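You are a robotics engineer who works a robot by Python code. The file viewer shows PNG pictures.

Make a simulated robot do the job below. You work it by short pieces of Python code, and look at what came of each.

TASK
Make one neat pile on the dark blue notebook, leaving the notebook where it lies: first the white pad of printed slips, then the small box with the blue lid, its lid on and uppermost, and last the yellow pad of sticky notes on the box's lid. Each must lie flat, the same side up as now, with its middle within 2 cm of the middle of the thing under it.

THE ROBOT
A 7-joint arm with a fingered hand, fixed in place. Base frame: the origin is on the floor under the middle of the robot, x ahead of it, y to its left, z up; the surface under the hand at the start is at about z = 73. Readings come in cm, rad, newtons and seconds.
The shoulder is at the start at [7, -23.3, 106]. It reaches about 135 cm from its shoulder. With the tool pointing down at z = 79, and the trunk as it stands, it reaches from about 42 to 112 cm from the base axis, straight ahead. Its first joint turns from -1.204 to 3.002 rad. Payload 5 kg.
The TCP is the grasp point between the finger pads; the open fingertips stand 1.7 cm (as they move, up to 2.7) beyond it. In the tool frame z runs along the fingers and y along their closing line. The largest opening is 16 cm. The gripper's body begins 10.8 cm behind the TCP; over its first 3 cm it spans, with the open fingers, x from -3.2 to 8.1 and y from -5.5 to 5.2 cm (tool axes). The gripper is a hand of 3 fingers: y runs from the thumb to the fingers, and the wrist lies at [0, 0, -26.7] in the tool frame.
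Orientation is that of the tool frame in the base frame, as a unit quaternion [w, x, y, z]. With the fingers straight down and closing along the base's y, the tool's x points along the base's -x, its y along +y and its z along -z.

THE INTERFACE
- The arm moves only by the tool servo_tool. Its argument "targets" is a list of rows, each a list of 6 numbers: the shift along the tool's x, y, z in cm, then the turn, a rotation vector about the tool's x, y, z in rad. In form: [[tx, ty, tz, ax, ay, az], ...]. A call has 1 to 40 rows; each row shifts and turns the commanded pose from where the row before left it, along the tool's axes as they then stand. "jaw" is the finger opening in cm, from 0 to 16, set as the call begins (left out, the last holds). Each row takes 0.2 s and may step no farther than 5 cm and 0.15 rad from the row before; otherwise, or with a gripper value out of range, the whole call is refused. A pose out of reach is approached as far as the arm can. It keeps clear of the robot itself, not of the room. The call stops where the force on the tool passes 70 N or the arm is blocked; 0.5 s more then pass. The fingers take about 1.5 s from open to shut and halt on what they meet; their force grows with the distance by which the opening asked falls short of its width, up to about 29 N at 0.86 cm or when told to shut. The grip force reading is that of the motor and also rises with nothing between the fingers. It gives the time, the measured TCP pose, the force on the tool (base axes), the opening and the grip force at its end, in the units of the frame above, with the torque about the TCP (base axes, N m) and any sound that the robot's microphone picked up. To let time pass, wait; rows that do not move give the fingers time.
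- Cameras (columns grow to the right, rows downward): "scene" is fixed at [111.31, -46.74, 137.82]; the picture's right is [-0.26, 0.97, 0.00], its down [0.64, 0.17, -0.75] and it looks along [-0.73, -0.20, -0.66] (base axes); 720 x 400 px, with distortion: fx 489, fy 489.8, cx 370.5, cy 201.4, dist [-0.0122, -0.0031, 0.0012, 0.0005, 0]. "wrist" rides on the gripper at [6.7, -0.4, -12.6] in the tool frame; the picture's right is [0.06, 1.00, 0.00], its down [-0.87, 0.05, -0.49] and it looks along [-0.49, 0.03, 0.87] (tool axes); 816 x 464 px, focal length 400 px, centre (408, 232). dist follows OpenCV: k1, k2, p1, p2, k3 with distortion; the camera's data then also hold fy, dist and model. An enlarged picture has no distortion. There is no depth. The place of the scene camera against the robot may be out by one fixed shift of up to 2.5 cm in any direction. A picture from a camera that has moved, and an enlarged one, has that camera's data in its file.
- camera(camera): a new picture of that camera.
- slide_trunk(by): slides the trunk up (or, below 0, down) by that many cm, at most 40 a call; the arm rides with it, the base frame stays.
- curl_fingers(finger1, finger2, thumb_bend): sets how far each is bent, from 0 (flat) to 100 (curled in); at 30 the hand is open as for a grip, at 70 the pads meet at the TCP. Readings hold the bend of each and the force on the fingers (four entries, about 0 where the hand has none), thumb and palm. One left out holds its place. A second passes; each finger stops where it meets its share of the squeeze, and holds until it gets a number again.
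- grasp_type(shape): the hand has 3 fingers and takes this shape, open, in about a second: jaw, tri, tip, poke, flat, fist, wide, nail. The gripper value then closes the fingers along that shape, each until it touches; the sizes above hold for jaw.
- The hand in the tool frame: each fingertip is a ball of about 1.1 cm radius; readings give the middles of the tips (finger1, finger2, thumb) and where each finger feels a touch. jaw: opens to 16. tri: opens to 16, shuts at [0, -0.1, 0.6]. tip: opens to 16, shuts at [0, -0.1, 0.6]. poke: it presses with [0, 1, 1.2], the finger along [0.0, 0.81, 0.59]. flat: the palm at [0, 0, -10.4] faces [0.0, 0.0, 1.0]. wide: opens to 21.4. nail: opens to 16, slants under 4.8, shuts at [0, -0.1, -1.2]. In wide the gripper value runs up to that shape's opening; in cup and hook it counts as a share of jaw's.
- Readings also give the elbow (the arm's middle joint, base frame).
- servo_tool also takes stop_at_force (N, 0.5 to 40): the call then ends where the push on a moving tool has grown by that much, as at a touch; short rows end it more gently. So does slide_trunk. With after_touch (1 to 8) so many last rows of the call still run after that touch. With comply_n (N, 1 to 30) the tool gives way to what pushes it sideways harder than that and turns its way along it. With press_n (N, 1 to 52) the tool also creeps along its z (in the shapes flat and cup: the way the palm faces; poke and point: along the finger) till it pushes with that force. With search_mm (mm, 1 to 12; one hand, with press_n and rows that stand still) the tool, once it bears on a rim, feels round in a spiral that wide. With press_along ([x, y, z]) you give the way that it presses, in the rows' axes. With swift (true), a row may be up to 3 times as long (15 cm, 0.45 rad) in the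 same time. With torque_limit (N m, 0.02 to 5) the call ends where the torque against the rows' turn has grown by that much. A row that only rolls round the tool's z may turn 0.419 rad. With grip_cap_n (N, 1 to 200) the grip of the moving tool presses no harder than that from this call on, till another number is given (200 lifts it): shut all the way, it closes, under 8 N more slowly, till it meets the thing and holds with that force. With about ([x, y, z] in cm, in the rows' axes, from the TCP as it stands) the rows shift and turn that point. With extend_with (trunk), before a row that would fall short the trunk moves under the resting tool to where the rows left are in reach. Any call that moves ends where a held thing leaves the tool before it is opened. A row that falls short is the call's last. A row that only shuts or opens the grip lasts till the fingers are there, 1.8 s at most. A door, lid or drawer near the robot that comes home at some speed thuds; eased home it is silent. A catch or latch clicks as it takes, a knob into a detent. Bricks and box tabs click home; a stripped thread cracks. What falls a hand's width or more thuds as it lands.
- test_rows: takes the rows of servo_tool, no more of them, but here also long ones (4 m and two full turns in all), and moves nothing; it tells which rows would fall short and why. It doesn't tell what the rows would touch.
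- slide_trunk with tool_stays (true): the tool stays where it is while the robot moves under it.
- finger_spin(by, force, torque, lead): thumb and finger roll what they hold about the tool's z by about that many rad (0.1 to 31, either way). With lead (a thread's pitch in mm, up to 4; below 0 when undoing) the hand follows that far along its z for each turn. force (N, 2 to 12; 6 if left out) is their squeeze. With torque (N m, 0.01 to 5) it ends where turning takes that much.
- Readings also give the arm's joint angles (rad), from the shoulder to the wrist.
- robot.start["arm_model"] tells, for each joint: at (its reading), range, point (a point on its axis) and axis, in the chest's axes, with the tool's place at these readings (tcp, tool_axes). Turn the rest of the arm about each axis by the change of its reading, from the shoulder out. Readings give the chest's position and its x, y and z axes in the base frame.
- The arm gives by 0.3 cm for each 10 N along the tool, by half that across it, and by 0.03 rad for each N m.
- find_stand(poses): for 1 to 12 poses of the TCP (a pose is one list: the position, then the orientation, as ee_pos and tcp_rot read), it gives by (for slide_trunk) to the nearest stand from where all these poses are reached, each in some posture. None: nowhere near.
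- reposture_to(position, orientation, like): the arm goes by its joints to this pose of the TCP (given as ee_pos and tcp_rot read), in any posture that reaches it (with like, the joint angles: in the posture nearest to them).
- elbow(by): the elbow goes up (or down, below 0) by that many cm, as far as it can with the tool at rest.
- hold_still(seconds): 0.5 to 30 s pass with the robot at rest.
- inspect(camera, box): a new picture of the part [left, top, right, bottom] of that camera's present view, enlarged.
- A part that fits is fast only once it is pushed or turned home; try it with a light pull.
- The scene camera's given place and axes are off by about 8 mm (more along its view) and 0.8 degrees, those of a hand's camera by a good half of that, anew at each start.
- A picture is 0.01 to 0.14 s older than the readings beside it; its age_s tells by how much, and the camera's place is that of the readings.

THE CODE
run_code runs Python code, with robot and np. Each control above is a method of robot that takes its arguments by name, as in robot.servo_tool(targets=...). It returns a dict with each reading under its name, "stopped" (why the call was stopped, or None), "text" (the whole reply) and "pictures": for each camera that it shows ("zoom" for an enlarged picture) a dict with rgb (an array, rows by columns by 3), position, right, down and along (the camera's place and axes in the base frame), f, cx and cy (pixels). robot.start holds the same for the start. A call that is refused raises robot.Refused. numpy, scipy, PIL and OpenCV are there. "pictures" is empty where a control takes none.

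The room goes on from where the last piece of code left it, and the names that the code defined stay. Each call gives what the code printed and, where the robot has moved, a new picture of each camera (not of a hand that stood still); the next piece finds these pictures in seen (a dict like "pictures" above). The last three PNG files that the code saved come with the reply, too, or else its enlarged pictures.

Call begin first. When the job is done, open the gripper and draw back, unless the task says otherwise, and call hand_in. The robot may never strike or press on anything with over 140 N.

Request:
begin()

```text
The code runs in /workdir/runs/start0.
time: 0.0
ee_pos: [40.32, -56.49, 94.81]
tcp_rot: [-0.001, -0.001, 1.0, 0.0]
force: [0.1, 0.1, 0.1]
torque: [0.03, 0.0, 0.0]
width: 15.99
gripper_force: 0.0
shape: jaw
bend: [30.0, 30.0, 30.0]
finger forces: [0.1, 0.0, 0.0, 0.0, 0.0, 0.0]
fingertips: [[1.46, 9.04, 0.79], [-1.48, 8.98, 0.73], [-0.06, -9.24, 0.46]]
joint angles: [0.387, 2.094, -0.134, 2.318, -1.435, 0.545, 0.646]
elbow: [0.06, -72.32, 133.17]
trunk travel left (down, up): [-45.0, 49.0]
chest position: [0.22, -0.63, 105.96]
chest axes: [[1.0, 0.0, -0.0013], [0.0, 1.0, 0.0057], [0.0013, -0.0057, 1.0]]
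at 0 s; pictures: scene, wrist
```

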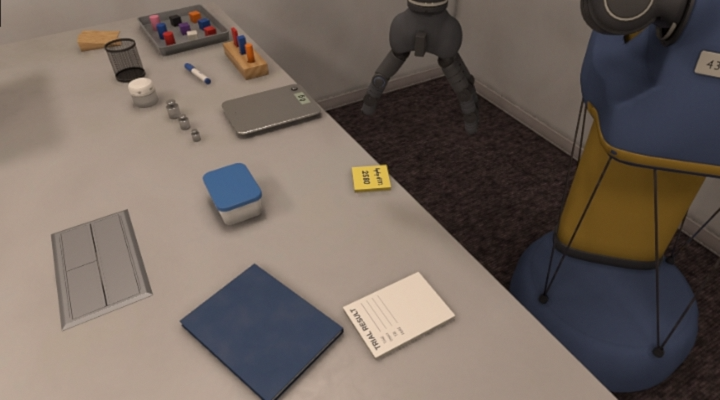

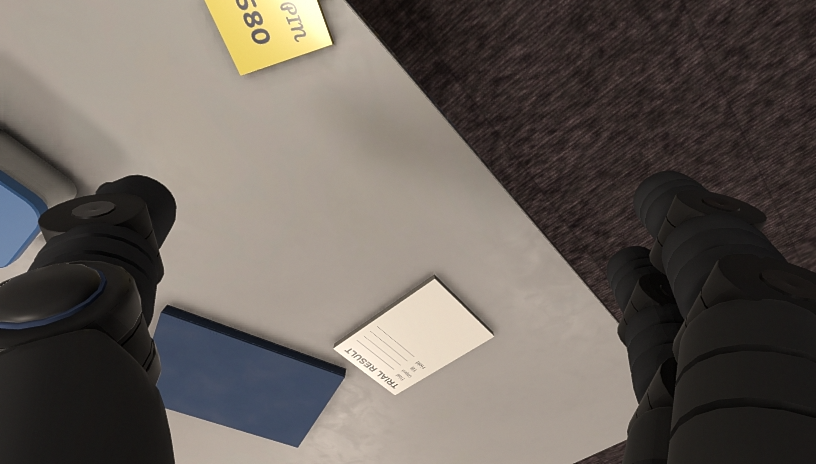

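```python
import numpy as np, cv2
from PIL import Image
s=robot.start
print(s.keys())
for k,v in s['pictures'].items():
    print(k,{a:b for a,b in v.items() if a!='rgb'})
print(s['arm_model'])
z1=robot.inspect(camera='scene',box=[160,240,480,400])
z2=robot.inspect(camera='scene',box=[180,140,420,240])
for z in (z1,z2):
    for k,v in z['pictures'].items():
        print(k,v['rgb'].shape,{a:b for a,b in v.items() if a!='rgb'})
```

```text
dict_keys(['stopped', 'text', 'time', 'ee_pos', 'tcp_rot', 'force', 'torque', 'width', 'gripper_force', 'shape', 'bend', 'finger forces', 'fingertips', 'joint angles', 'elbow', 'trunk travel left (down, up)', 'chest position', 'chest axes', 'pictures', 'arm_model'])
scene {'position': array([111.31, -46.74, 137.82]), 'right': array([-0.2593,  0.9658,  0.    ]), 'down': array([ 0.6362,  0.1708, -0.7524]), 'along': array([-0.7266, -0.1951, -0.6588]), 'f': 489.0, 'cx': 370.5, 'cy': 201.4, 'fy': 489.8, 'dist': array([-0.0122, -0.0031,  0.0012,  0.0005,  0.    ]), 'model': 'radial', 'age_s': 0.082}
wrist {'position': array([ 33.74, -57.03, 107.46]), 'right': array([-6.33e-02,  9.98e-01,  6.00e-04]), 'down': array([0.8697, 0.0549, 0.4905]), 'along': array([ 0.4895,  0.0315, -0.8714]), 'f': 399.7, 'cx': 408.0, 'cy': 232.0, 'age_s': 0.076}
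{'at': [0.38711, 2.09422, -0.13404, 2.3178, -1.43449, 0.54402, 0.6456], 'range': [[-1.15192, 2.96706], [-0.40143, 2.56563], [-2.56563, 2.56563], [0.03491, 2.51327], [-1.46608, 1.46608], [-2.00713, 2.00713], [-3.00197, 3.00197]], 'point': [[6.86, -13.93, 0.14], [6.86, -22.72, 0.19], [3.67, -37.27, 8.07], [-0.14, -71.46, 27.46], [37.16, -51.16, 24.32], [40.11, -55.14, 16.3], [40.11, -55.2, 10.8]], 'axis': [[0.0, -1.0, 0.0057], [-0.9255, -0.0021, -0.3787], [-0.1893, -0.8635, 0.4675], [-0.2013, 0.5001, 0.8422], [0.5141, -0.6779, 0.5254], [0.7987, 0.6018, -0.0051], [0.0015, -0.0104, -0.9999]], 'slides': [False, False, False, False, False, False, False], 'tcp': [40.14, -55.42, -10.37], 'tool_axes': [[-1.0, -0.0002, -0.0015], [-0.0002, 0.9999, -0.0104], [0.0015, -0.0104, -0.9999]]}
zoom (399, 720, 3) {'position': array([111.31, -46.74, 137.82]), 'right': array([-0.2593,  0.9658,  0.    ]), 'down': array([ 0.6362,  0.1708, -0.7524]), 'along': array([-0.7266, -0.1951, -0.6588]), 'f': 1096.5, 'cx': 474.1, 'cy': -67.0, 'age_s': 0.082}
zoom (399, 720, 3) {'position': array([111.31, -46.74, 137.82]), 'right': array([-0.2593,  0.9658,  0.    ]), 'down': array([ 0.6362,  0.1708, -0.7524]), 'along': array([-0.7266, -0.1951, -0.6588]), 'f': 1463.3, 'cx': 571.8, 'cy': 233.7, 'age_s': 0.082}
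at 0 s; pictures: 002_zoom.png, 003_zoom.png
```

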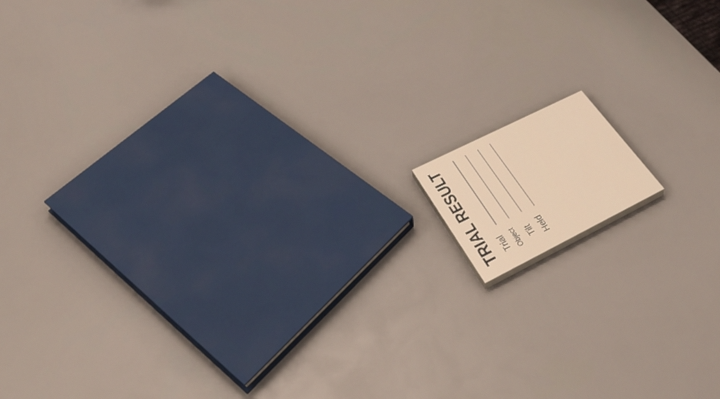

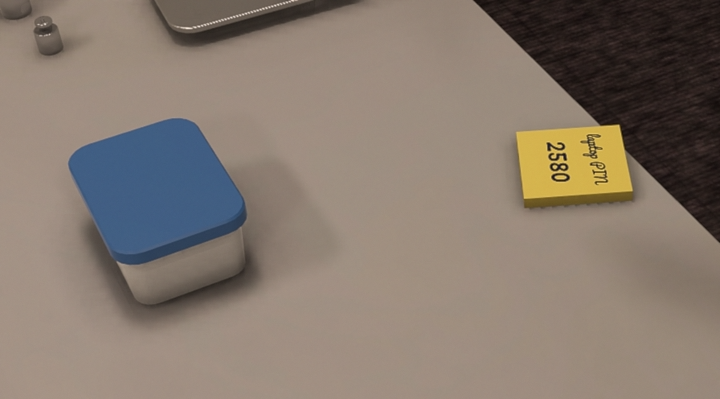

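```python
from scipy.spatial.transform import Rotation as Rot
np.set_printoptions(precision=2,suppress=True,linewidth=150)
def ray(p,u,v):
    if 'dist' in p and p.get('dist') is not None:
        K=np.array([[p['f'],0,p['cx']],[0,p.get('fy',p['f']),p['cy']],[0,0,1]])
        x,y=cv2.undistortPoints(np.array([[[u,v]]],float),K,np.array(p['dist'],float))[0,0]
    else:
        x=(u-p['cx'])/p['f'];y=(v-p['cy'])/p['f']
    d=x*np.array(p['right'])+y*np.array(p['down'])+np.array(p['along'])
    return np.array(p['position'],float),d/np.linalg.norm(d)
def onz(p,u,v,z):
    o,d=ray(p,u,v);return o+d*(z-o[2])/d[2]
def tri(obs):
    A=np.zeros((3,3));b=np.zeros(3);rs=[]
    for p,u,v in obs:
        o,d=ray(p,u,v);M=np.eye(3)-np.outer(d,d);A+=M;b+=M@o;rs.append((o,M))
    x=np.linalg.solve(A,b)
    return x,[round(float(np.linalg.norm(M@(x-o))),2) for o,M in rs]
def proj(p,X):
    d=np.array(X,float)-p['position'];z=d@p['along']
    return np.array([p['cx']+p['f']*(d@p['right'])/z,p['cy']+p['f']*(d@p['down'])/z])
Z1=z1['pictures']['zoom'];Z2=z2['pictures']['zoom'];W0=s['pictures']['wrist'];S0=s['pictures']['scene']
print('white')
for a,b in [((413,169),(334,348)),((582,91),(436,276)),((664,189),(494,335)),((486,283),(395,395))]:
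    print(tri([(Z1,*a),(W0,*b)]),onz(Z1,*a,74),onz(W0,*b,74))
print('nb')
for a,b in [((214,72),(162,312)),((413,216),(345,376)),((247,386),(299,447))]:
    print(tri([(Z1,*a),(W0,*b)]),onz(Z1,*a,75),onz(W0,*b,75))
print(onz(Z1,45,203,75))
print('yellow')
for a,b in [((524,198),(241,75)),((633,192),(332,43))]:
    print(tri([(Z2,*a),(W0,*b)]),onz(Z2,*a,74),onz(W0,*b,74))
print(onz(Z2,516,131,74),onz(Z2,620,125,74))
print('box',[onz(Z2,*a,79) for a in [(65,155),(190,113),(250,210),(118,260)]])
print('edge',onz(S0,325,110,73),onz(S0,615,398,73),onz(W0,348,0,73),onz(W0,615,315,73))
```

```text
white
(array([ 67.27, -63.06,  75.  ]), [0.08, 0.08]) [ 66.58 -63.24  74.  ] [ 68.32 -63.33  74.  ]
(array([ 57.  , -52.84,  74.75]), [0.11, 0.11]) [ 56.37 -53.02  74.  ] [ 57.52 -52.63  74.  ]
(array([ 64.32, -45.75,  74.92]), [0.09, 0.09]) [ 63.66 -45.82  74.  ] [ 65.18 -45.33  74.  ]
(array([ 74.57, -55.91,  75.06]), [0.09, 0.09]) [ 73.94 -55.98  74.  ] [ 75.91 -55.96  74.  ]
nb
(array([ 62.77, -80.39,  75.37]), [0.29, 0.29]) [ 62.63 -80.27  75.  ] [ 63.22 -81.02  75.  ]
(array([ 71.21, -61.83,  75.41]), [0.1, 0.1]) [ 70.96 -61.83  75.  ] [ 71.71 -61.98  75.  ]
(array([ 84.91, -67.88,  75.47]), [0.25, 0.25]) [ 84.74 -67.77  75.  ] [ 85.79 -68.31  75.  ]
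[ 76.44 -86.26  75.  ]
yellow
(array([ 39.09, -69.49,  74.79]), [0.03, 0.03]) [ 38.2  -69.74  74.  ] [ 39.22 -69.83  74.  ]
(array([ 36.43, -62.53,  74.65]), [0.02, 0.02]) [ 35.65 -62.72  74.  ] [ 36.48 -62.62  74.  ]
[ 31.13 -72.43  74.  ] [ 28.49 -65.37  74.  ]
box [array([ 47.48, -97.99,  79.  ]), array([ 41.19, -92.2 ,  79.  ]), array([ 49.46, -84.06,  79.  ]), array([ 55.78, -89.74,  79.  ])]
edge [  8.57 -86.39  73.  ] [ 70.83 -22.59  73.  ] [ 33.57 -61.51  73.  ] [ 62.29 -31.95  73.  ]
at 0 s; pictures: none, as the robot has not moved
```

```python
last=robot.start
def Rof(r):
    w,x,y,z=r['tcp_rot'];return Rot.from_quat([x,y,z,w])
def Rdown(yaw_deg,pitch=0,roll=0):
    # yaw 0: closing along base y
    return Rot.from_euler('z',yaw_deg,degrees=True)*Rot.from_matrix(np.diag([-1.,1,-1]))*Rot.from_euler('y',pitch,degrees=True)*Rot.from_euler('x',roll,degrees=True)
def rows_to(p0,R0,p1,R1,step=3.0,rstep=0.1):
    p0=np.array(p0,float);p1=np.array(p1,float)
    rv=(R0.inv()*R1).as_rotvec()
    n=int(max(1,np.ceil(np.linalg.norm(p1-p0)/step),np.ceil(np.linalg.norm(rv)/rstep)))
    rows=[];R=R0
    for i in range(n):
        t=R.inv().apply((p1-p0)/n)
        rows.append([float(a) for a in (*t,*(rv/n))]);R=R*Rot.from_rotvec(rv/n)
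    return rows
def show(r):
    R=Rof(r);M=R.as_matrix()
    yaw=np.degrees(np.arctan2(-M[0,1],M[1,1]))
    print('t',r['time'],'pos',r['ee_pos'],'yaw %.1f'%yaw,'zax',np.round(M[:,2],3),'F',r['force'],'T',r['torque'],'w',r['width'],'gf',r['gripper_force'],'ff',r['finger forces'],'stop',r['stopped'])
    for l in r['text'].split('\n'):
        if any(k in l.lower() for k in ('sound','short','touch','heard')): print('   ',l)
def go(p,R=None,step=3.0,rstep=0.1,**kw):
    global last
    R0=Rof(last)
    if R is None:R=R0
    rows=rows_to(last['ee_pos'],R0,p,R,step,rstep)
    for i in range(0,len(rows),40):
        last=robot.servo_tool(targets=rows[i:i+40],**kw)
        if last['stopped']:break
    show(last);return last
def cam(c='wrist'):
    return robot.camera(camera=c)['pictures'][c]
def save(p,name):
    Image.fromarray(p['rgb'] if isinstance(p,dict) else p).save(name)
print(robot.test_rows(targets=rows_to(last['ee_pos'],Rof(last),[58,-56,90],Rdown(0),50,3))['text'])
go([58,-56,90],Rdown(0))
print(last['text'])
```

```text
every row is in reach
fingertips at the last pose, as now bent (base frame): [[56.5, -46.9, 89.5], [59.5, -46.9, 89.5], [58.0, -65.1, 89.7]]
t 2.5 pos [58.29, -55.86, 90.11] yaw 0.1 zax [-0. -0. -1.] F [-0.1, 0.0, 0.5] T [-0.02, -0.03, 0.01] w 16.0 gf 0.1 ff [0.2, 0.0, 0.0, 0.0, 0.1, 0.0] stop None
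time: 2.5
ee_pos: [58.29, -55.86, 90.11]
tcp_rot: [-0.001, -0.001, 1.0, 0.0]
force: [-0.1, 0.0, 0.5]
torque: [-0.02, -0.03, 0.01]
width: 16.0
gripper_force: 0.1
shape: jaw
bend: [30.0, 30.0, 30.0]
finger forces: [0.2, 0.0, 0.0, 0.0, 0.1, 0.0]
fingertips: [[1.49, 8.94, 0.57], [-1.59, 9.02, 0.63], [-0.06, -9.24, 0.46]]
joint angles: [-0.202, 2.255, 0.101, 2.044, -1.105, 0.515, 0.707]
elbow: [17.81, -66.64, 139.93]
joints allow a turn about the tool's z of: [2.269, -3.84]
trunk travel left (down, up): [-45.0, 49.0]
chest position: [0.24, -0.62, 105.81]
chest axes: [[1.0, 0.0002, -0.0026], [-0.0001, 1.0, 0.0054], [0.0026, -0.0054, 1.0]]
at 3 s; pictures: scene, wrist
```

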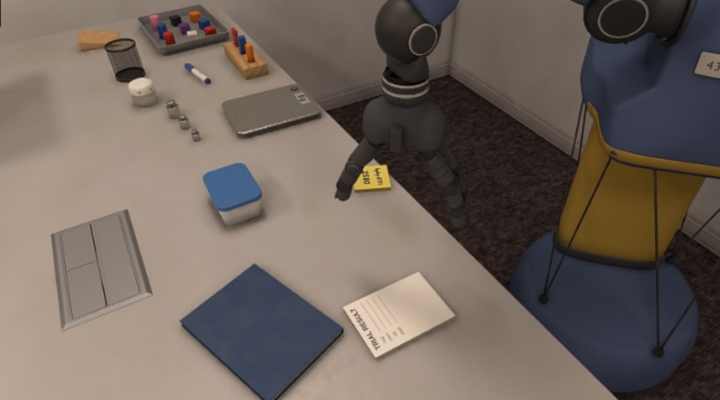

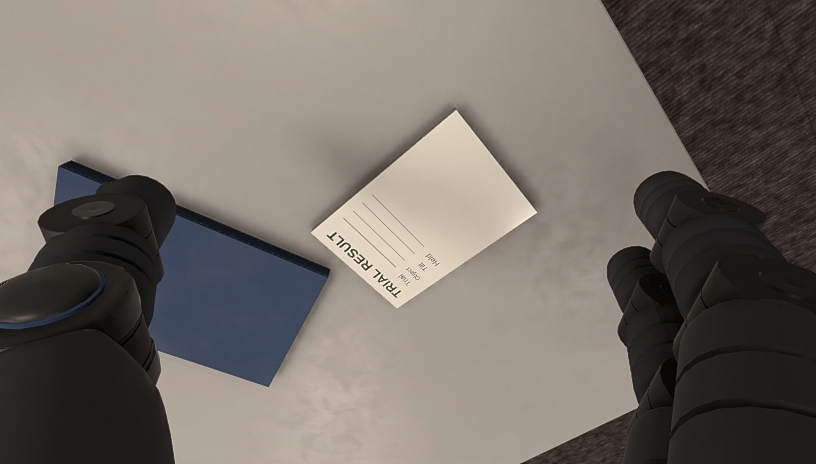

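```python
W1=cam()
for a,b in [((311,233),(334,348)),((456,109),(436,276)),((537,212),(494,335)),((397,308),(395,395))]:
    print(tri([(W1,*a),(W0,*b)]))
go([63,-74,92],Rdown(0)); W2=cam(); save(W2,'w2.png')
go([42,-88,94],Rdown(0)); W3=cam(); save(W3,'w3.png')
za=robot.inspect(camera='scene',box=[335,270,465,365])['pictures']['zoom']; save(za,'za.png')
```

```text
(array([ 67.84, -63.17,  74.44]), [0.08, 0.08])
(array([ 57.34, -52.59,  74.25]), [0.07, 0.07])
(array([ 64.71, -45.39,  74.57]), [0.13, 0.13])
(array([ 74.87, -55.87,  74.82]), [0.12, 0.12])
t 4.5 pos [62.69, -73.97, 91.96] yaw -0.2 zax [ 0.  0. -1.] F [0.2, -0.3, -0.8] T [-0.01, 0.0, -0.01] w 16.0 gf 0.1 ff [0.0, 0.1, 0.0, 0.1, 0.0, 0.0] stop None
t 6.8 pos [41.95, -88.0, 94.06] yaw -0.2 zax [ 0.  0. -1.] F [0.3, -0.7, 0.9] T [0.01, 0.03, 0.03] w 16.0 gf 0.1 ff [0.0, 0.1, 0.1, 0.0, 0.1, 0.0] stop None
at 7 s; pictures: scene, wrist, w2.png, w3.png, za.png
```

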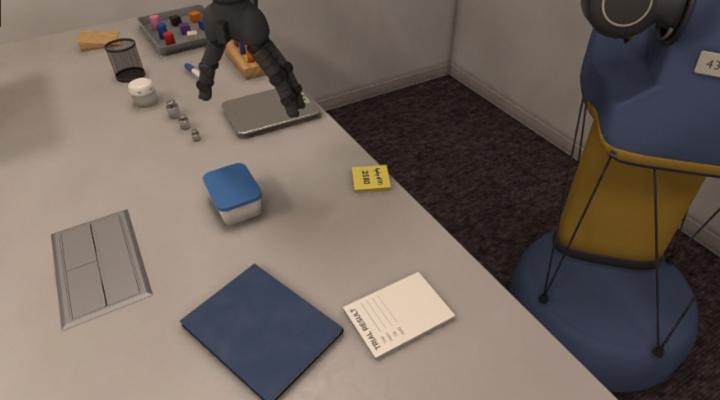

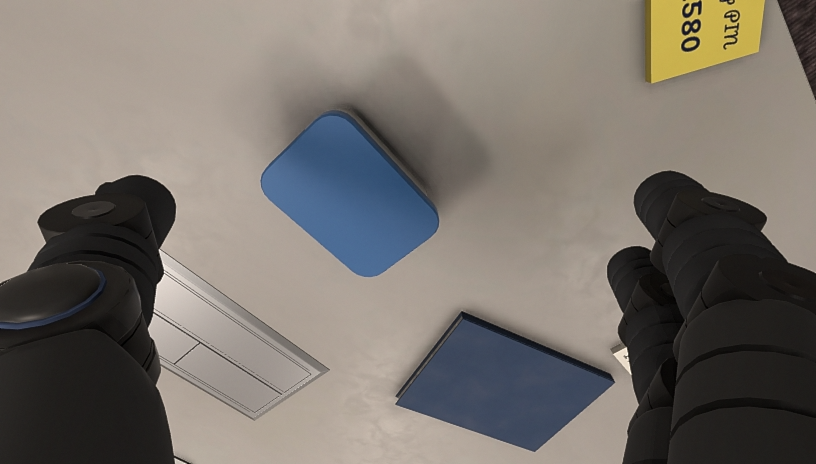

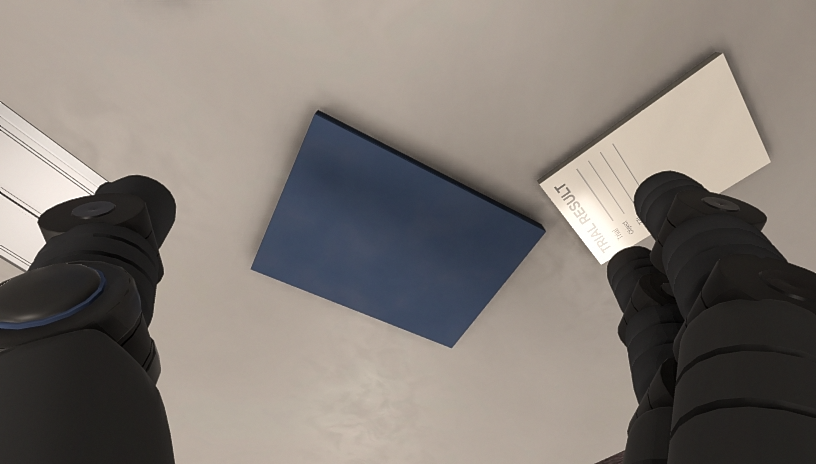

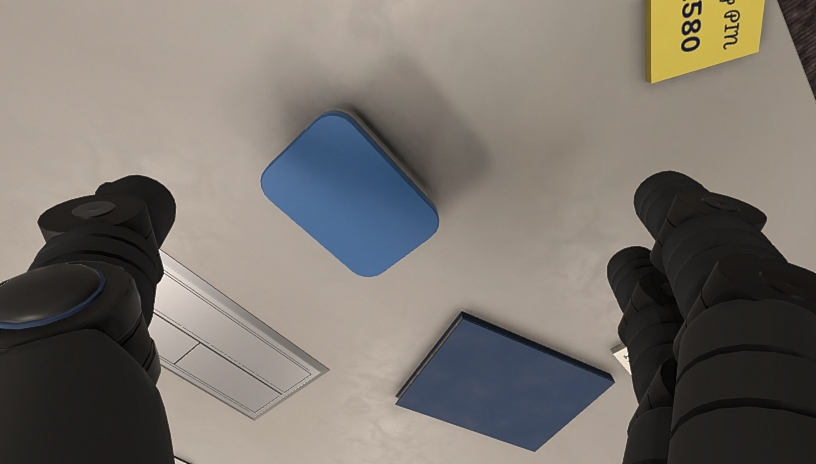

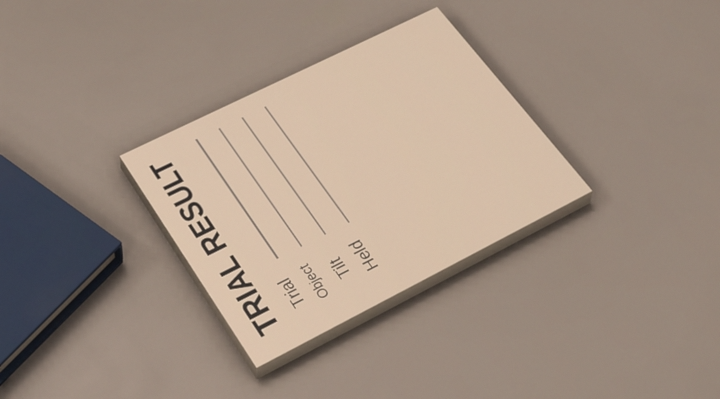

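```python
def thick(p,top,bot,ztop):
    X=onz(p,*top,ztop);best=None
    hs=np.arange(0,10,0.01)
    e=[np.linalg.norm(proj(p,X-[0,0,h])-bot) for h in hs]
    return hs[np.argmin(e)],min(e)
print('white',thick(za,(256,367),(258,378),74.5),thick(za,(592,191),(590,203),74.5))
print('nb',thick(za,(122,243),(123,263),75))
print('yel',thick(Z2,(524,198),(525,207),74.5))
print('white')
for obs in [[(W1,311,233),(W0,334,348),(W2,540,183)],[(W1,456,109),(W0,436,276),(W2,723,53)],[(W1,537,212),(W0,494,335),(W2,771,161)]]:
    print(tri(obs))
print('nb')
for obs in [[(W2,316,114),(W3,463,316),(W1,58,167)],[(W2,545,231),(W3,614,381),(W1,329,276),(W0,345,376)],[(W2,452,348),(W3,535,451),(W1,269,387),(W0,299,447)],[(W2,251,268),(W3,396,404)]]:
    print(tri(obs))
go([28,-70,90],Rdown(0)); W4=cam()
```

```text
white (np.float64(0.6900000000000001), np.float64(2.1750863010766164)) (np.float64(0.73), np.float64(0.307129872105485))
nb (np.float64(1.23), np.float64(0.21162765212182258))
yel (np.float64(0.79), np.float64(0.7815858725485842))
white
(array([ 67.7 , -63.1 ,  74.66]), [0.06, 0.12, 0.08])
(array([ 57.42, -52.54,  74.32]), [0.09, 0.16, 0.21])
(array([ 64.85, -45.33,  74.47]), [0.12, 0.17, 0.12])
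nb
(array([ 63.2 , -80.96,  74.75]), [0.31, 0.16, 0.19])
(array([ 72.11, -61.88,  74.57]), [0.27, 0.23, 0.2, 0.17])
(array([ 86.19, -68.32,  74.7 ]), [0.26, 0.18, 0.03, 0.09])
(array([ 77.58, -87.43,  74.57]), [0.11, 0.11])
t 8.9 pos [27.94, -70.14, 89.75] yaw 0.2 zax [ 0. -0. -1.] F [-0.2, 0.0, 0.5] T [0.02, -0.01, 0.0] w 16.0 gf 0.1 ff [0.0, 0.1, 0.0, 0.0, 0.1, 0.0] stop None
at 9 s; pictures: scene, wrist
```

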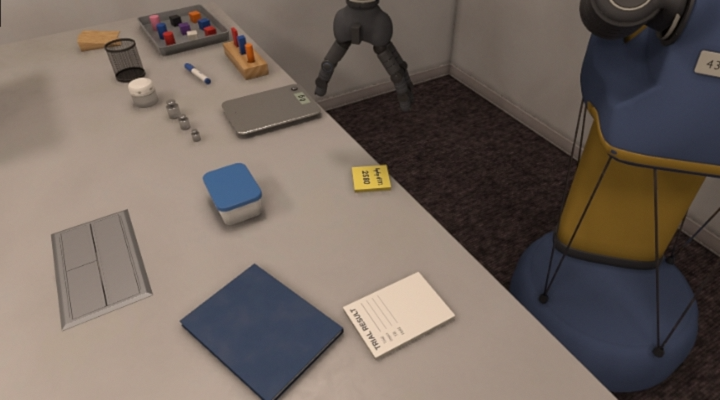

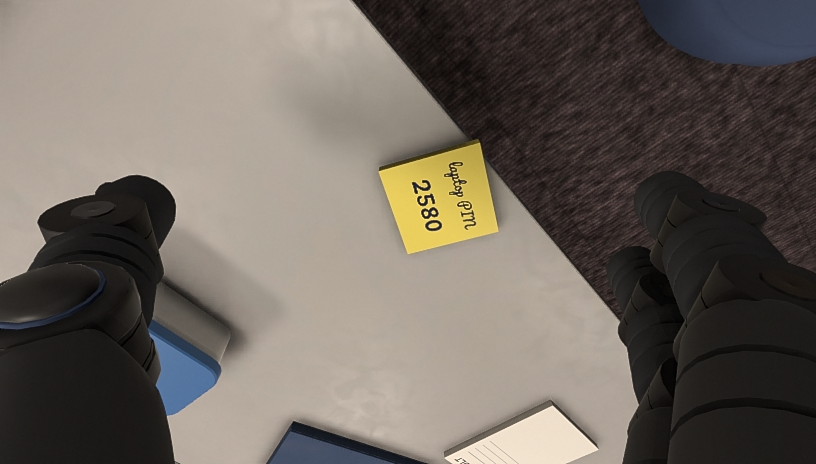

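```python
print('yellow')
for obs in [[(W4,408,254),(W0,241,75),(W3,652,83)],[(W4,499,232),(W0,332,43),(W3,759,52)]]:
    print(tri(obs))
for a in [(378,171),(480,142),(499,232),(408,254)]: print(onz(W4,*a,74.3))
go([66.2,-54.2,88],Rdown(-45))
Z=[[0,0,0,0,0,0]]
for j in [14,13,12,11,10,9,8,7,5,13]:
    last=robot.servo_tool(targets=Z*3,jaw=j)
    print(j,last['width'],last['bend'],last['fingertips'],last['ee_pos'])
zb=robot.inspect(camera='scene',box=[340,160,520,300])
```

```text
yellow
(array([ 39.21, -69.59,  74.48]), [0.08, 0.08, 0.14])
(array([ 36.57, -62.49,  74.52]), [0.05, 0.14, 0.18])
[ 32.1  -72.27  74.3 ]
[ 29.42 -65.07  74.3 ]
[ 36.64 -62.41  74.3 ]
[ 39.23 -69.57  74.3 ]
t 12.6 pos [66.35, -54.29, 88.16] yaw -44.9 zax [ 0.  0. -1.] F [-1.0, -0.3, -0.1] T [0.02, -0.02, 0.02] w 16.0 gf 0.1 ff [0.0, 0.0, 0.1, 0.0, 0.1, 0.0] stop None
14 13.77 [35.0, 35.0, 36.0] [[1.52, 8.0, 0.73], [-1.52, 7.98, 0.67], [0.01, -8.16, 0.54]] [66.31, -54.33, 88.17]
13 12.81 [38.0, 38.0, 38.0] [[1.57, 7.48, 0.58], [-1.5, 7.47, 0.56], [-0.01, -7.79, 0.5]] [66.31, -54.33, 88.17]
12 11.84 [40.0, 40.0, 41.0] [[1.44, 7.12, 0.63], [-1.55, 7.1, 0.6], [0.03, -7.2, 0.5]] [66.31, -54.33, 88.17]
11 10.91 [43.0, 43.0, 43.0] [[1.49, 6.45, 0.58], [-1.49, 6.45, 0.58], [-0.08, -6.75, 0.55]] [66.31, -54.33, 88.17]
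10 9.96 [45.0, 45.0, 45.0] [[1.52, 6.0, 0.7], [-1.47, 5.99, 0.67], [-0.01, -6.24, 0.5]] [66.31, -54.33, 88.16]
9 8.93 [48.0, 48.0, 48.0] [[1.53, 5.53, 0.63], [-1.46, 5.48, 0.74], [0.02, -5.74, 0.48]] [66.31, -54.33, 88.17]
8 7.95 [50.0, 50.0, 50.0] [[1.46, 5.02, 0.73], [-1.51, 5.02, 0.68], [-0.03, -5.17, 0.5]] [66.31, -54.32, 88.17]
7 6.94 [53.0, 53.0, 53.0] [[1.49, 4.48, 0.53], [-1.45, 4.6, 0.54], [-0.02, -4.67, 0.46]] [66.31, -54.33, 88.16]
5 4.9 [57.0, 57.0, 58.0] [[1.51, 3.57, 0.65], [-1.46, 3.58, 0.71], [0.03, -3.71, 0.44]] [66.31, -54.33, 88.17]
13 12.85 [38.0, 38.0, 38.0] [[1.45, 7.51, 0.57], [-1.49, 7.49, 0.52], [0.03, -7.74, 0.45]] [66.31, -54.32, 88.16]
at 28 s; pictures: scene, wrist, 028_zoom.png
```

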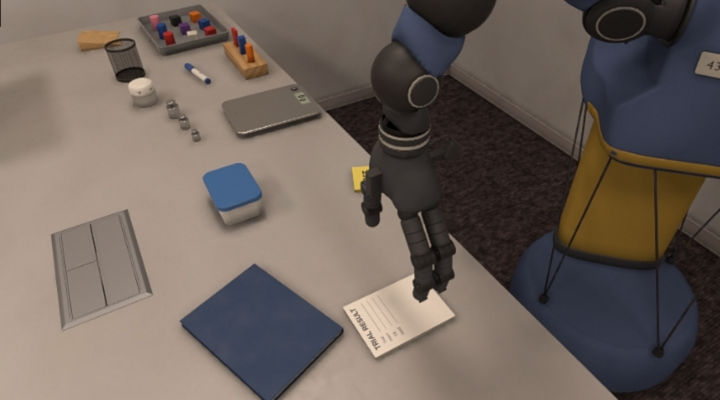

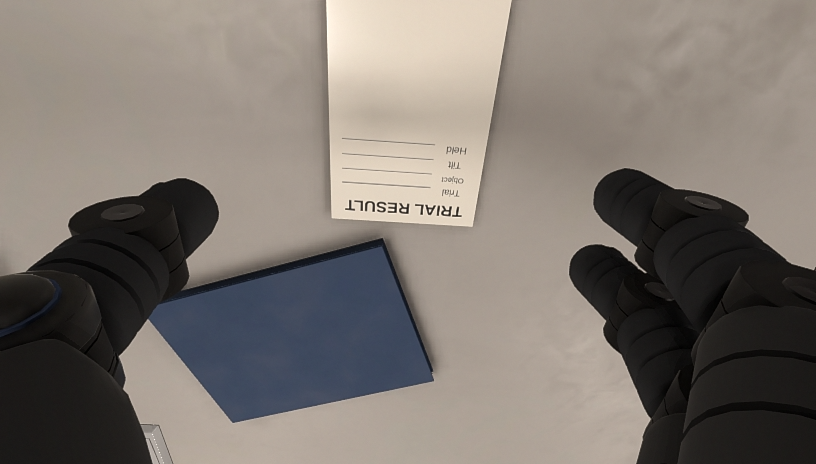

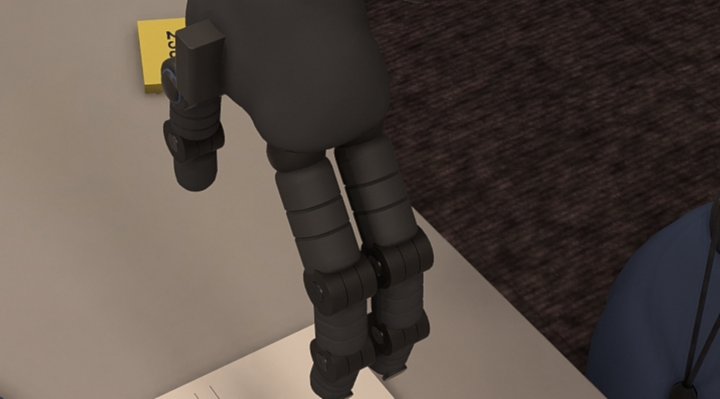

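```python
W5=seen['wrist']
print(tri([(W5,331,218),(W1,311,233),(W2,540,183)]),tri([(W5,472,227),(W1,397,308),(W0,395,395)]))
for a in [(331,218),(472,227),(326,0),(512,0)]: print(onz(W5,*a,74.3))
for a in [(311,233),(456,109),(537,212),(397,308)]: print(onz(W1,*a,74.3))
go([66.2,-54.2,79.5],Rdown(-45),step=2)
zb=robot.inspect(camera='scene',box=[320,230,500,370])
```

```text
(array([ 67.74, -63.  ,  74.54]), [0.1, 0.06, 0.07]) (array([ 75.28, -55.79,  74.38]), [0.15, 0.06, 0.21])
[ 67.71 -63.05  74.3 ]
[ 75.27 -55.66  74.3 ]
[ 57.9 -53.   74.3]
[ 64.94 -45.03  74.3 ]
[ 67.9  -63.12  74.3 ]
[ 57.34 -52.52  74.3 ]
[ 64.87 -45.15  74.3 ]
[ 75.31 -55.74  74.3 ]
t 30.0 pos [66.08, -54.26, 79.5] yaw -44.9 zax [ 0.  0. -1.] F [-0.3, -0.4, 0.2] T [0.03, 0.01, -0.03] w 12.85 gf 0.1 ff [0.1, 0.0, 0.0, 0.0, 0.0, 0.1] stop None
at 30 s; pictures: scene, wrist, 031_zoom.png
```

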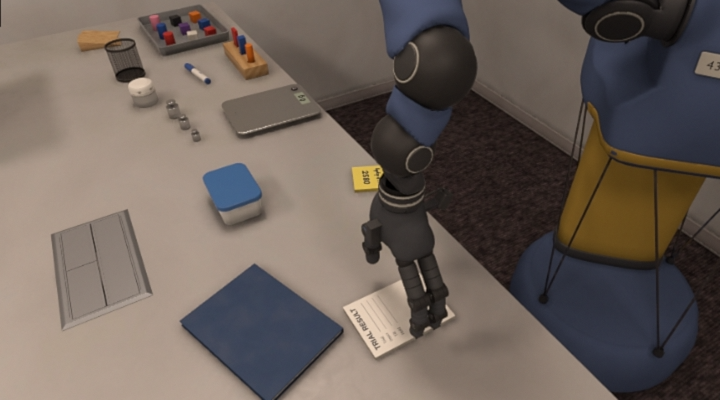

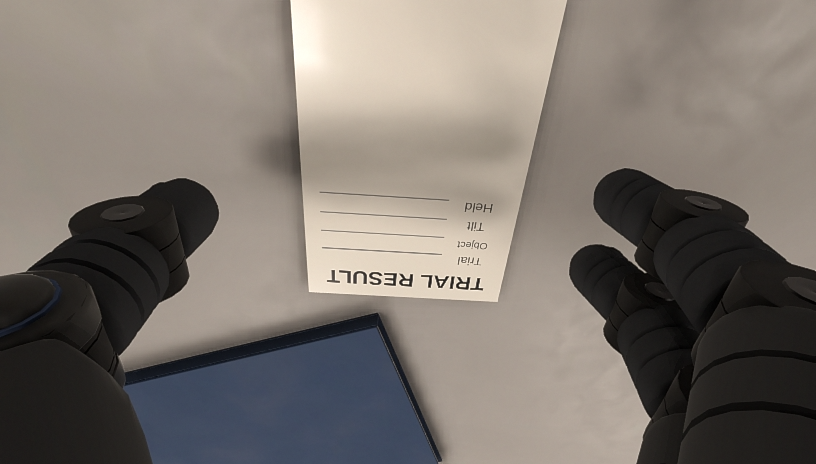

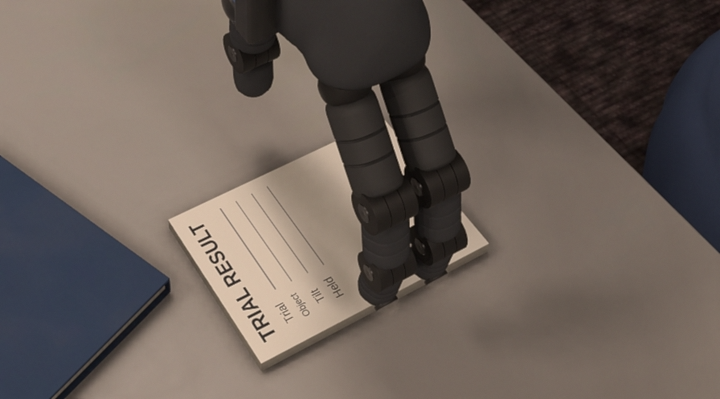

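```python
W6=seen['wrist']
for a in [(309,292),(498,302),(291,0),(567,0)]: print(onz(W6,*a,74.3))
print(tri([(W6,309,292),(W5,331,218),(W1,311,233),(W2,540,183)]),tri([(W6,498,302),(W5,472,227),(W1,397,308),(W0,395,395)]))
print(robot.test_rows(targets=rows_to(last['ee_pos'],Rof(last),[74.8,-74.6,77],Rdown(-115),4,0.14))['text'])
go([66.35,-54.15,77],Rdown(-45),step=1)
go([66.35,-54.15,74],Rdown(-45),step=0.15,stop_at_force=3)
print(last['text'])
zb=robot.inspect(camera='scene',box=[340,270,470,370])
```

```text
[ 67.88 -63.09  74.3 ]
[ 75.44 -55.59  74.3 ]
[ 57.99 -53.01  74.3 ]
[ 65.02 -45.03  74.3 ]
(array([ 67.77, -63.  ,  74.48]), [0.06, 0.1, 0.08, 0.06]) (array([ 75.46, -55.76,  74.2 ]), [0.15, 0.14, 0.05, 0.25])
every row is in reach
fingertips at the last pose, as now bent (base frame): [[82.2, -76.3, 76.4], [80.9, -79.0, 76.5], [67.8, -71.2, 76.5]]
t 31.0 pos [66.38, -54.14, 77.13] yaw -45.0 zax [ 0. -0. -1.] F [-0.1, 0.5, -0.2] T [-0.01, 0.03, -0.02] w 12.85 gf 0.1 ff [0.0, 0.0, 0.0, 0.0, 0.0, 0.1] stop None
t 35.0 pos [66.34, -54.05, 74.66] yaw -45.0 zax [-0.    0.01 -1.  ] F [0.4, 0.6, 0.2] T [-0.01, 0.01, 0.03] w 12.86 gf 0.1 ff [0.0, 0.1, 0.1, 0.0, 0.1, 0.0] stop stopped in row 17: the force on the tool changed by as much as was asked; the commanded pose now lies on the row's line, as far along as the tool got
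time: 35.0
ee_pos: [66.34, -54.05, 74.66]
tcp_rot: [-0.002, 0.383, 0.924, 0.002]
force: [0.4, 0.6, 0.2]
torque: [-0.01, 0.01, 0.03]
width: 12.86
gripper_force: 0.1
shape: jaw
bend: [38.0, 38.0, 38.0]
finger forces: [0.0, 0.1, 0.1, 0.0, 0.1, 0.0]
fingertips: [[1.45, 7.51, 0.57], [-1.49, 7.49, 0.52], [0.03, -7.74, 0.45]]
joint angles: [-0.627, 2.234, 0.272, 1.922, -0.958, 0.339, 1.546]
elbow: [30.52, -66.8, 132.46]
joints allow a turn about the tool's z of: [1.396, -4.712]
trunk travel left (down, up): [-45.0, 49.0]
chest position: [0.43, -0.56, 105.91]
chest axes: [[1.0, 0.0, -0.0035], [0.0, 1.0, 0.0054], [0.0035, -0.0054, 1.0]]
stopped in row 17: the force on the tool changed by as much as was asked; the commanded pose now lies on the row's line, as far along as the tool got
at 35 s; pictures: scene, wrist, 036_zoom.png
```

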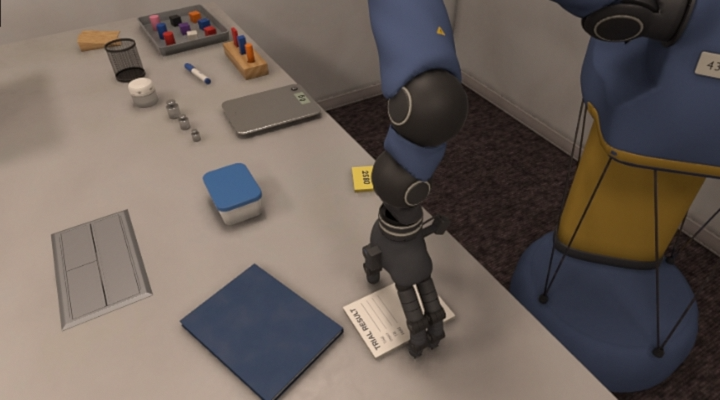

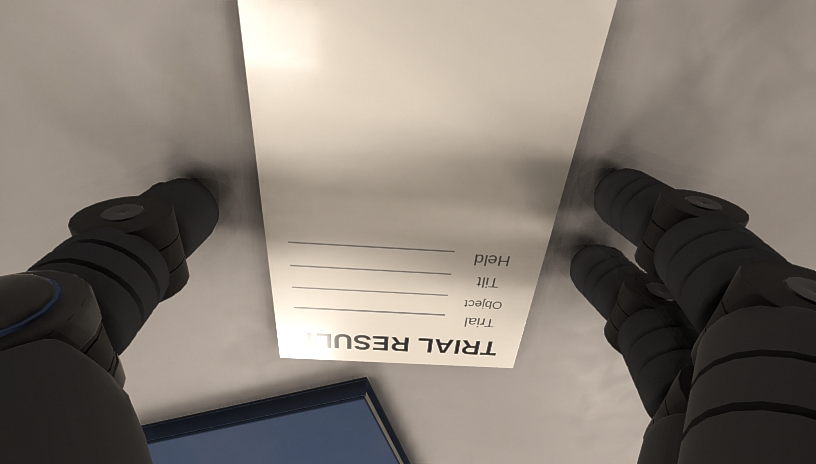

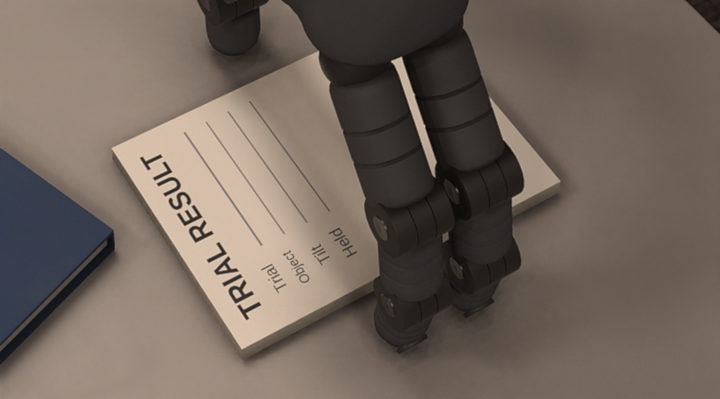

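```python
last=robot.servo_tool(targets=Z*6,press_n=2);show(last);print(last['fingertips'])
last=robot.servo_tool(targets=Z*12,jaw=8.5,grip_cap_n=10,press_n=2);show(last);print(last['text'])
zb=robot.inspect(camera='scene',box=[340,270,470,370])
```

```text
t 36.4 pos [66.31, -54.03, 74.62] yaw -45.0 zax [ 0.    0.01 -1.  ] F [-0.6, -0.1, 2.9] T [0.08, -0.17, 0.01] w 13.07 gf 0.0 ff [0.1, 2.5, 0.0, 0.1, 0.2, 0.0] stop None
    touch: [-, [-1.81, 8.19, 1.74], -]
[[1.49, 7.68, 0.67], [-1.49, 7.63, 0.73], [0.03, -7.74, 0.45]]
t 39.1 pos [66.3, -53.98, 74.88] yaw -45.0 zax [-0.  0. -1.] F [0.0, 1.2, 1.5] T [-0.03, 0.05, -0.02] w 9.39 gf 5.5 ff [2.1, 2.3, 0.0, 0.1, 3.8, 0.0] stop None
    touch: [[1.5, 4.81, 1.09], [-1.49, 4.84, 1.06], [0.07, -5.72, 1.07]]
time: 39.1
ee_pos: [66.3, -53.98, 74.88]
tcp_rot: [-0.001, 0.383, 0.924, 0.002]
force: [0.0, 1.2, 1.5]
mean force: [0.63, 0.56, 2.81]
torque: [-0.03, 0.05, -0.02]
width: 9.39
gripper_force: 5.5
shape: jaw
bend: [48.0, 48.0, 45.0]
finger forces: [2.1, 2.3, 0.0, 0.1, 3.8, 0.0]
fingertips: [[1.55, 5.49, 0.7], [-1.5, 5.52, 0.69], [-0.05, -6.46, 0.51]]
touch: [[1.5, 4.81, 1.09], [-1.49, 4.84, 1.06], [0.07, -5.72, 1.07]]
joint angles: [-0.623, 2.234, 0.272, 1.925, -0.962, 0.34, 1.548]
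elbow: [30.7, -66.95, 132.54]
joints allow a turn about the tool's z of: [1.396, -4.712]
trunk travel left (down, up): [-45.0, 49.0]
chest position: [0.42, -0.55, 105.91]
chest axes: [[1.0, 0.0, -0.0034], [0.0, 1.0, 0.0053], [0.0034, -0.0053, 1.0]]
at 39 s; pictures: scene, wrist, 040_zoom.png
```

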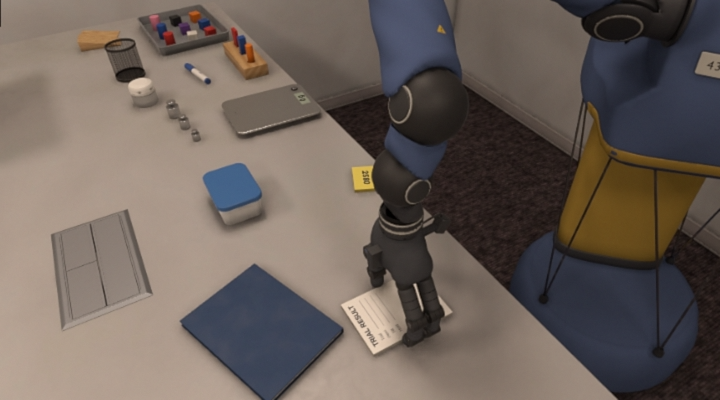

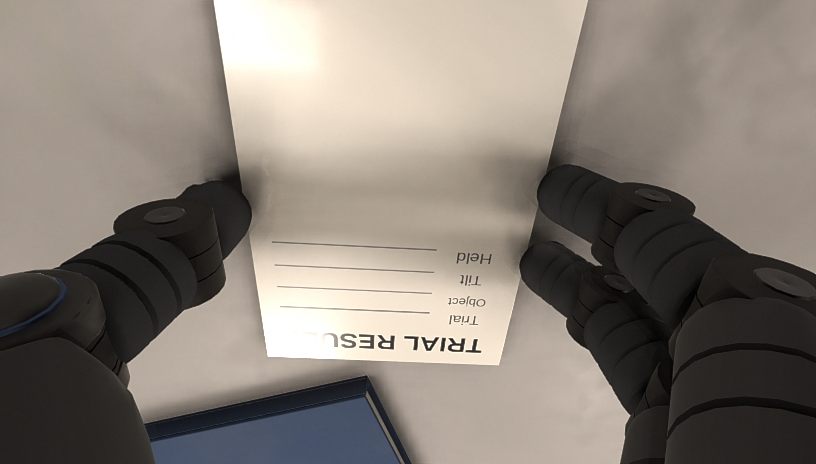

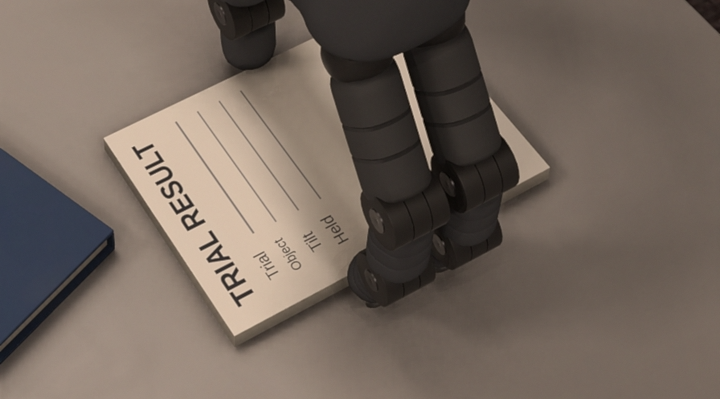

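```python
last=robot.servo_tool(targets=[[0,0,-0.15,0,0,0]]*5+Z*4);show(last);print(last['fingertips'],last.get('mean force'))
zb=robot.inspect(camera='scene',box=[340,270,470,370])
```

```text
t 40.9 pos [66.32, -53.98, 75.56] yaw -45.0 zax [-0.    0.01 -1.  ] F [-0.2, -0.2, 0.4] T [0.02, 0.0, -0.01] w 8.49 gf 0.0 ff [0.1, 0.0, 0.0, 0.0, 0.0, 0.0] stop stopped in row 7: the held thing left the tool; the commanded pose is now the measured one
[[1.5, 5.34, 0.71], [-1.5, 5.2, 0.55], [-0.06, -5.48, 0.55]] [-0.5, -1.13, 0.8]
at 41 s; pictures: scene, wrist, 043_zoom.png
```

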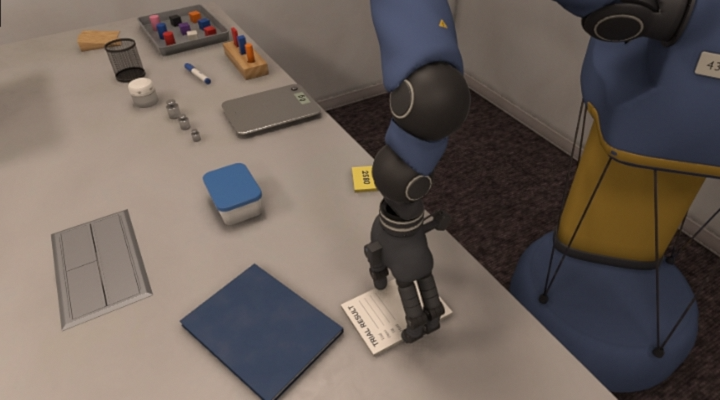

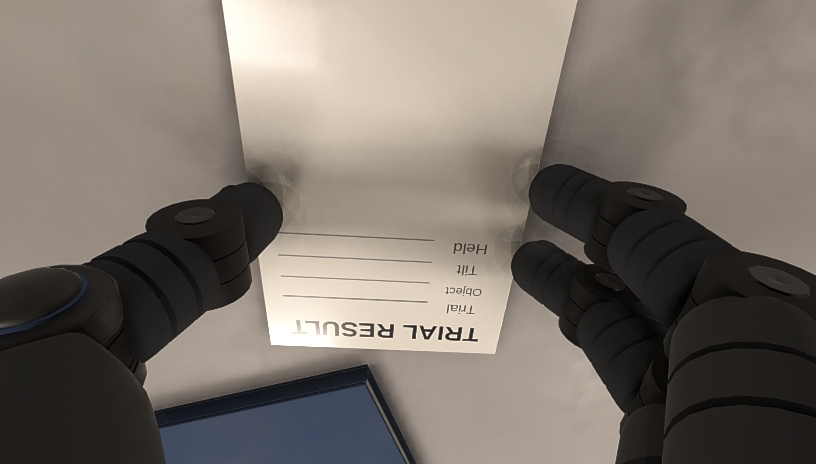

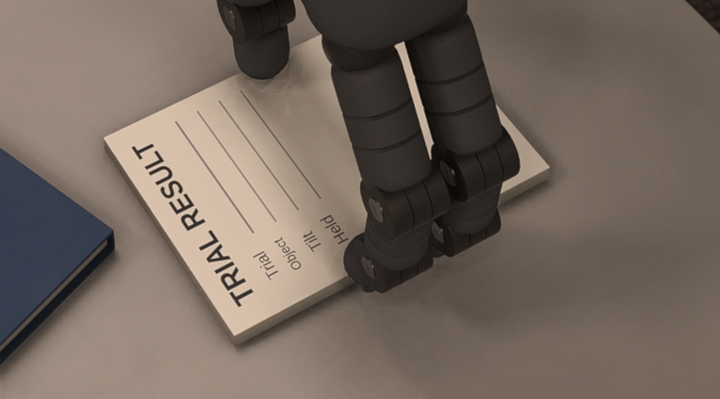

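```python
last=robot.servo_tool(targets=[[0,0,-1,0,0,0]]*3,jaw=13)
go([66.3,-54,90])
Rv=Rot.from_matrix(np.c_[np.cross(S0['right'],S0['down']),S0['right'],S0['down']])
print(Rv.as_matrix())
pv=S0['position']+S0['along']*50+S0['down']*6
print(pv)
t=robot.test_rows(targets=rows_to(last['ee_pos'],Rof(last),pv,Rv,4,0.14))['text'];print(t)
```

```text
t 43.6 pos [66.42, -53.93, 89.95] yaw -45.0 zax [-0.  0. -1.] F [-0.1, 0.0, -0.5] T [-0.01, 0.01, 0.0] w 13.08 gf 0.1 ff [0.1, 0.0, 0.1, 0.0, 0.1, 0.1] stop None
[[-0.73 -0.26  0.64]
 [-0.2   0.97  0.17]
 [-0.66 -0.   -0.75]]
[ 78.8  -55.47 100.37]
every row is in reach
fingertips at the last pose, as now bent (base frame): [[76.1, -48.3, 98.8], [78.3, -47.8, 100.7], [81.0, -62.8, 100.0]]
at 44 s; pictures: scene, wrist
```

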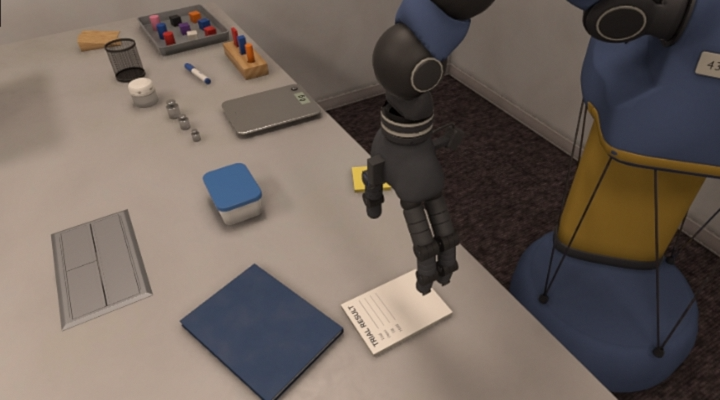

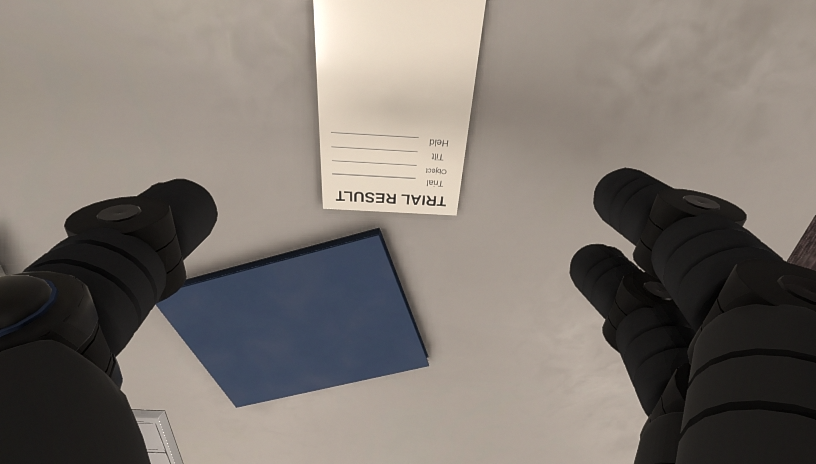

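```python
go(pv,Rv)
ims=[]
def snap(lbl):
    z=robot.inspect(camera='scene',box=[270,190,470,300])['pictures']['zoom']['rgb'].copy()
    z=np.clip((z/255.)**0.6*255,0,255).astype(np.uint8)
    cv2.putText(z,lbl,(5,20),0,0.7,(255,255,0),2);return z
for sh,j in [('jaw',10.5),('nail',10.5),('nail',7.5),('nail',4),('tip',10.5),('wide',10.5)]:
    if last['shape']!=sh: last=robot.grasp_type(shape=sh)
    last=robot.servo_tool(targets=Z*3,jaw=j)
    print(sh,j,last['width'],last['bend'],last['fingertips'])
    ims.append(snap(f'{sh} {j}'))
save(np.vstack([np.hstack(ims[i:i+2]) for i in (0,2,4)]),'shapes.png')
```

```text
t 46.6 pos [78.74, -55.52, 100.28] yaw 15.3 zax [ 0.63  0.17 -0.76] F [-0.4, 0.2, 0.5] T [0.0, -0.01, -0.01] w 13.08 gf 0.2 ff [0.1, 0.0, 0.0, 0.0, 0.0, 0.1] stop None
jaw 10.5 10.34 [44.0, 44.0, 44.0] [[1.45, 6.26, 0.64], [-1.55, 6.34, 0.63], [-0.03, -6.33, 0.46]]
nail 10.5 10.44 [44.0, 44.0, 44.0] [[1.48, 6.31, 0.64], [-1.58, 6.3, 0.6], [0.02, -6.3, 0.56]]
nail 7.5 7.47 [51.0, 51.0, 52.0] [[1.53, 4.8, 0.58], [-1.49, 4.79, 0.54], [-0.03, -4.91, 0.53]]
nail 4 4.02 [65.0, 65.0, 50.0] [[1.46, 2.98, -1.28], [-1.52, 3.02, -1.23], [0.01, -3.19, -1.42]]
tip 10.5 10.39 [44.0, 44.0, 44.0] [[1.5, 6.36, 0.62], [-1.51, 6.32, 0.64], [0.05, -6.33, 0.47]]
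wide 10.5 10.45 [44.0, 44.0, 44.0] [[1.5, 6.31, 0.66], [-1.51, 6.27, 0.57], [-0.04, -6.46, 0.51]]
at 61 s; pictures: scene, wrist, shapes.png
```

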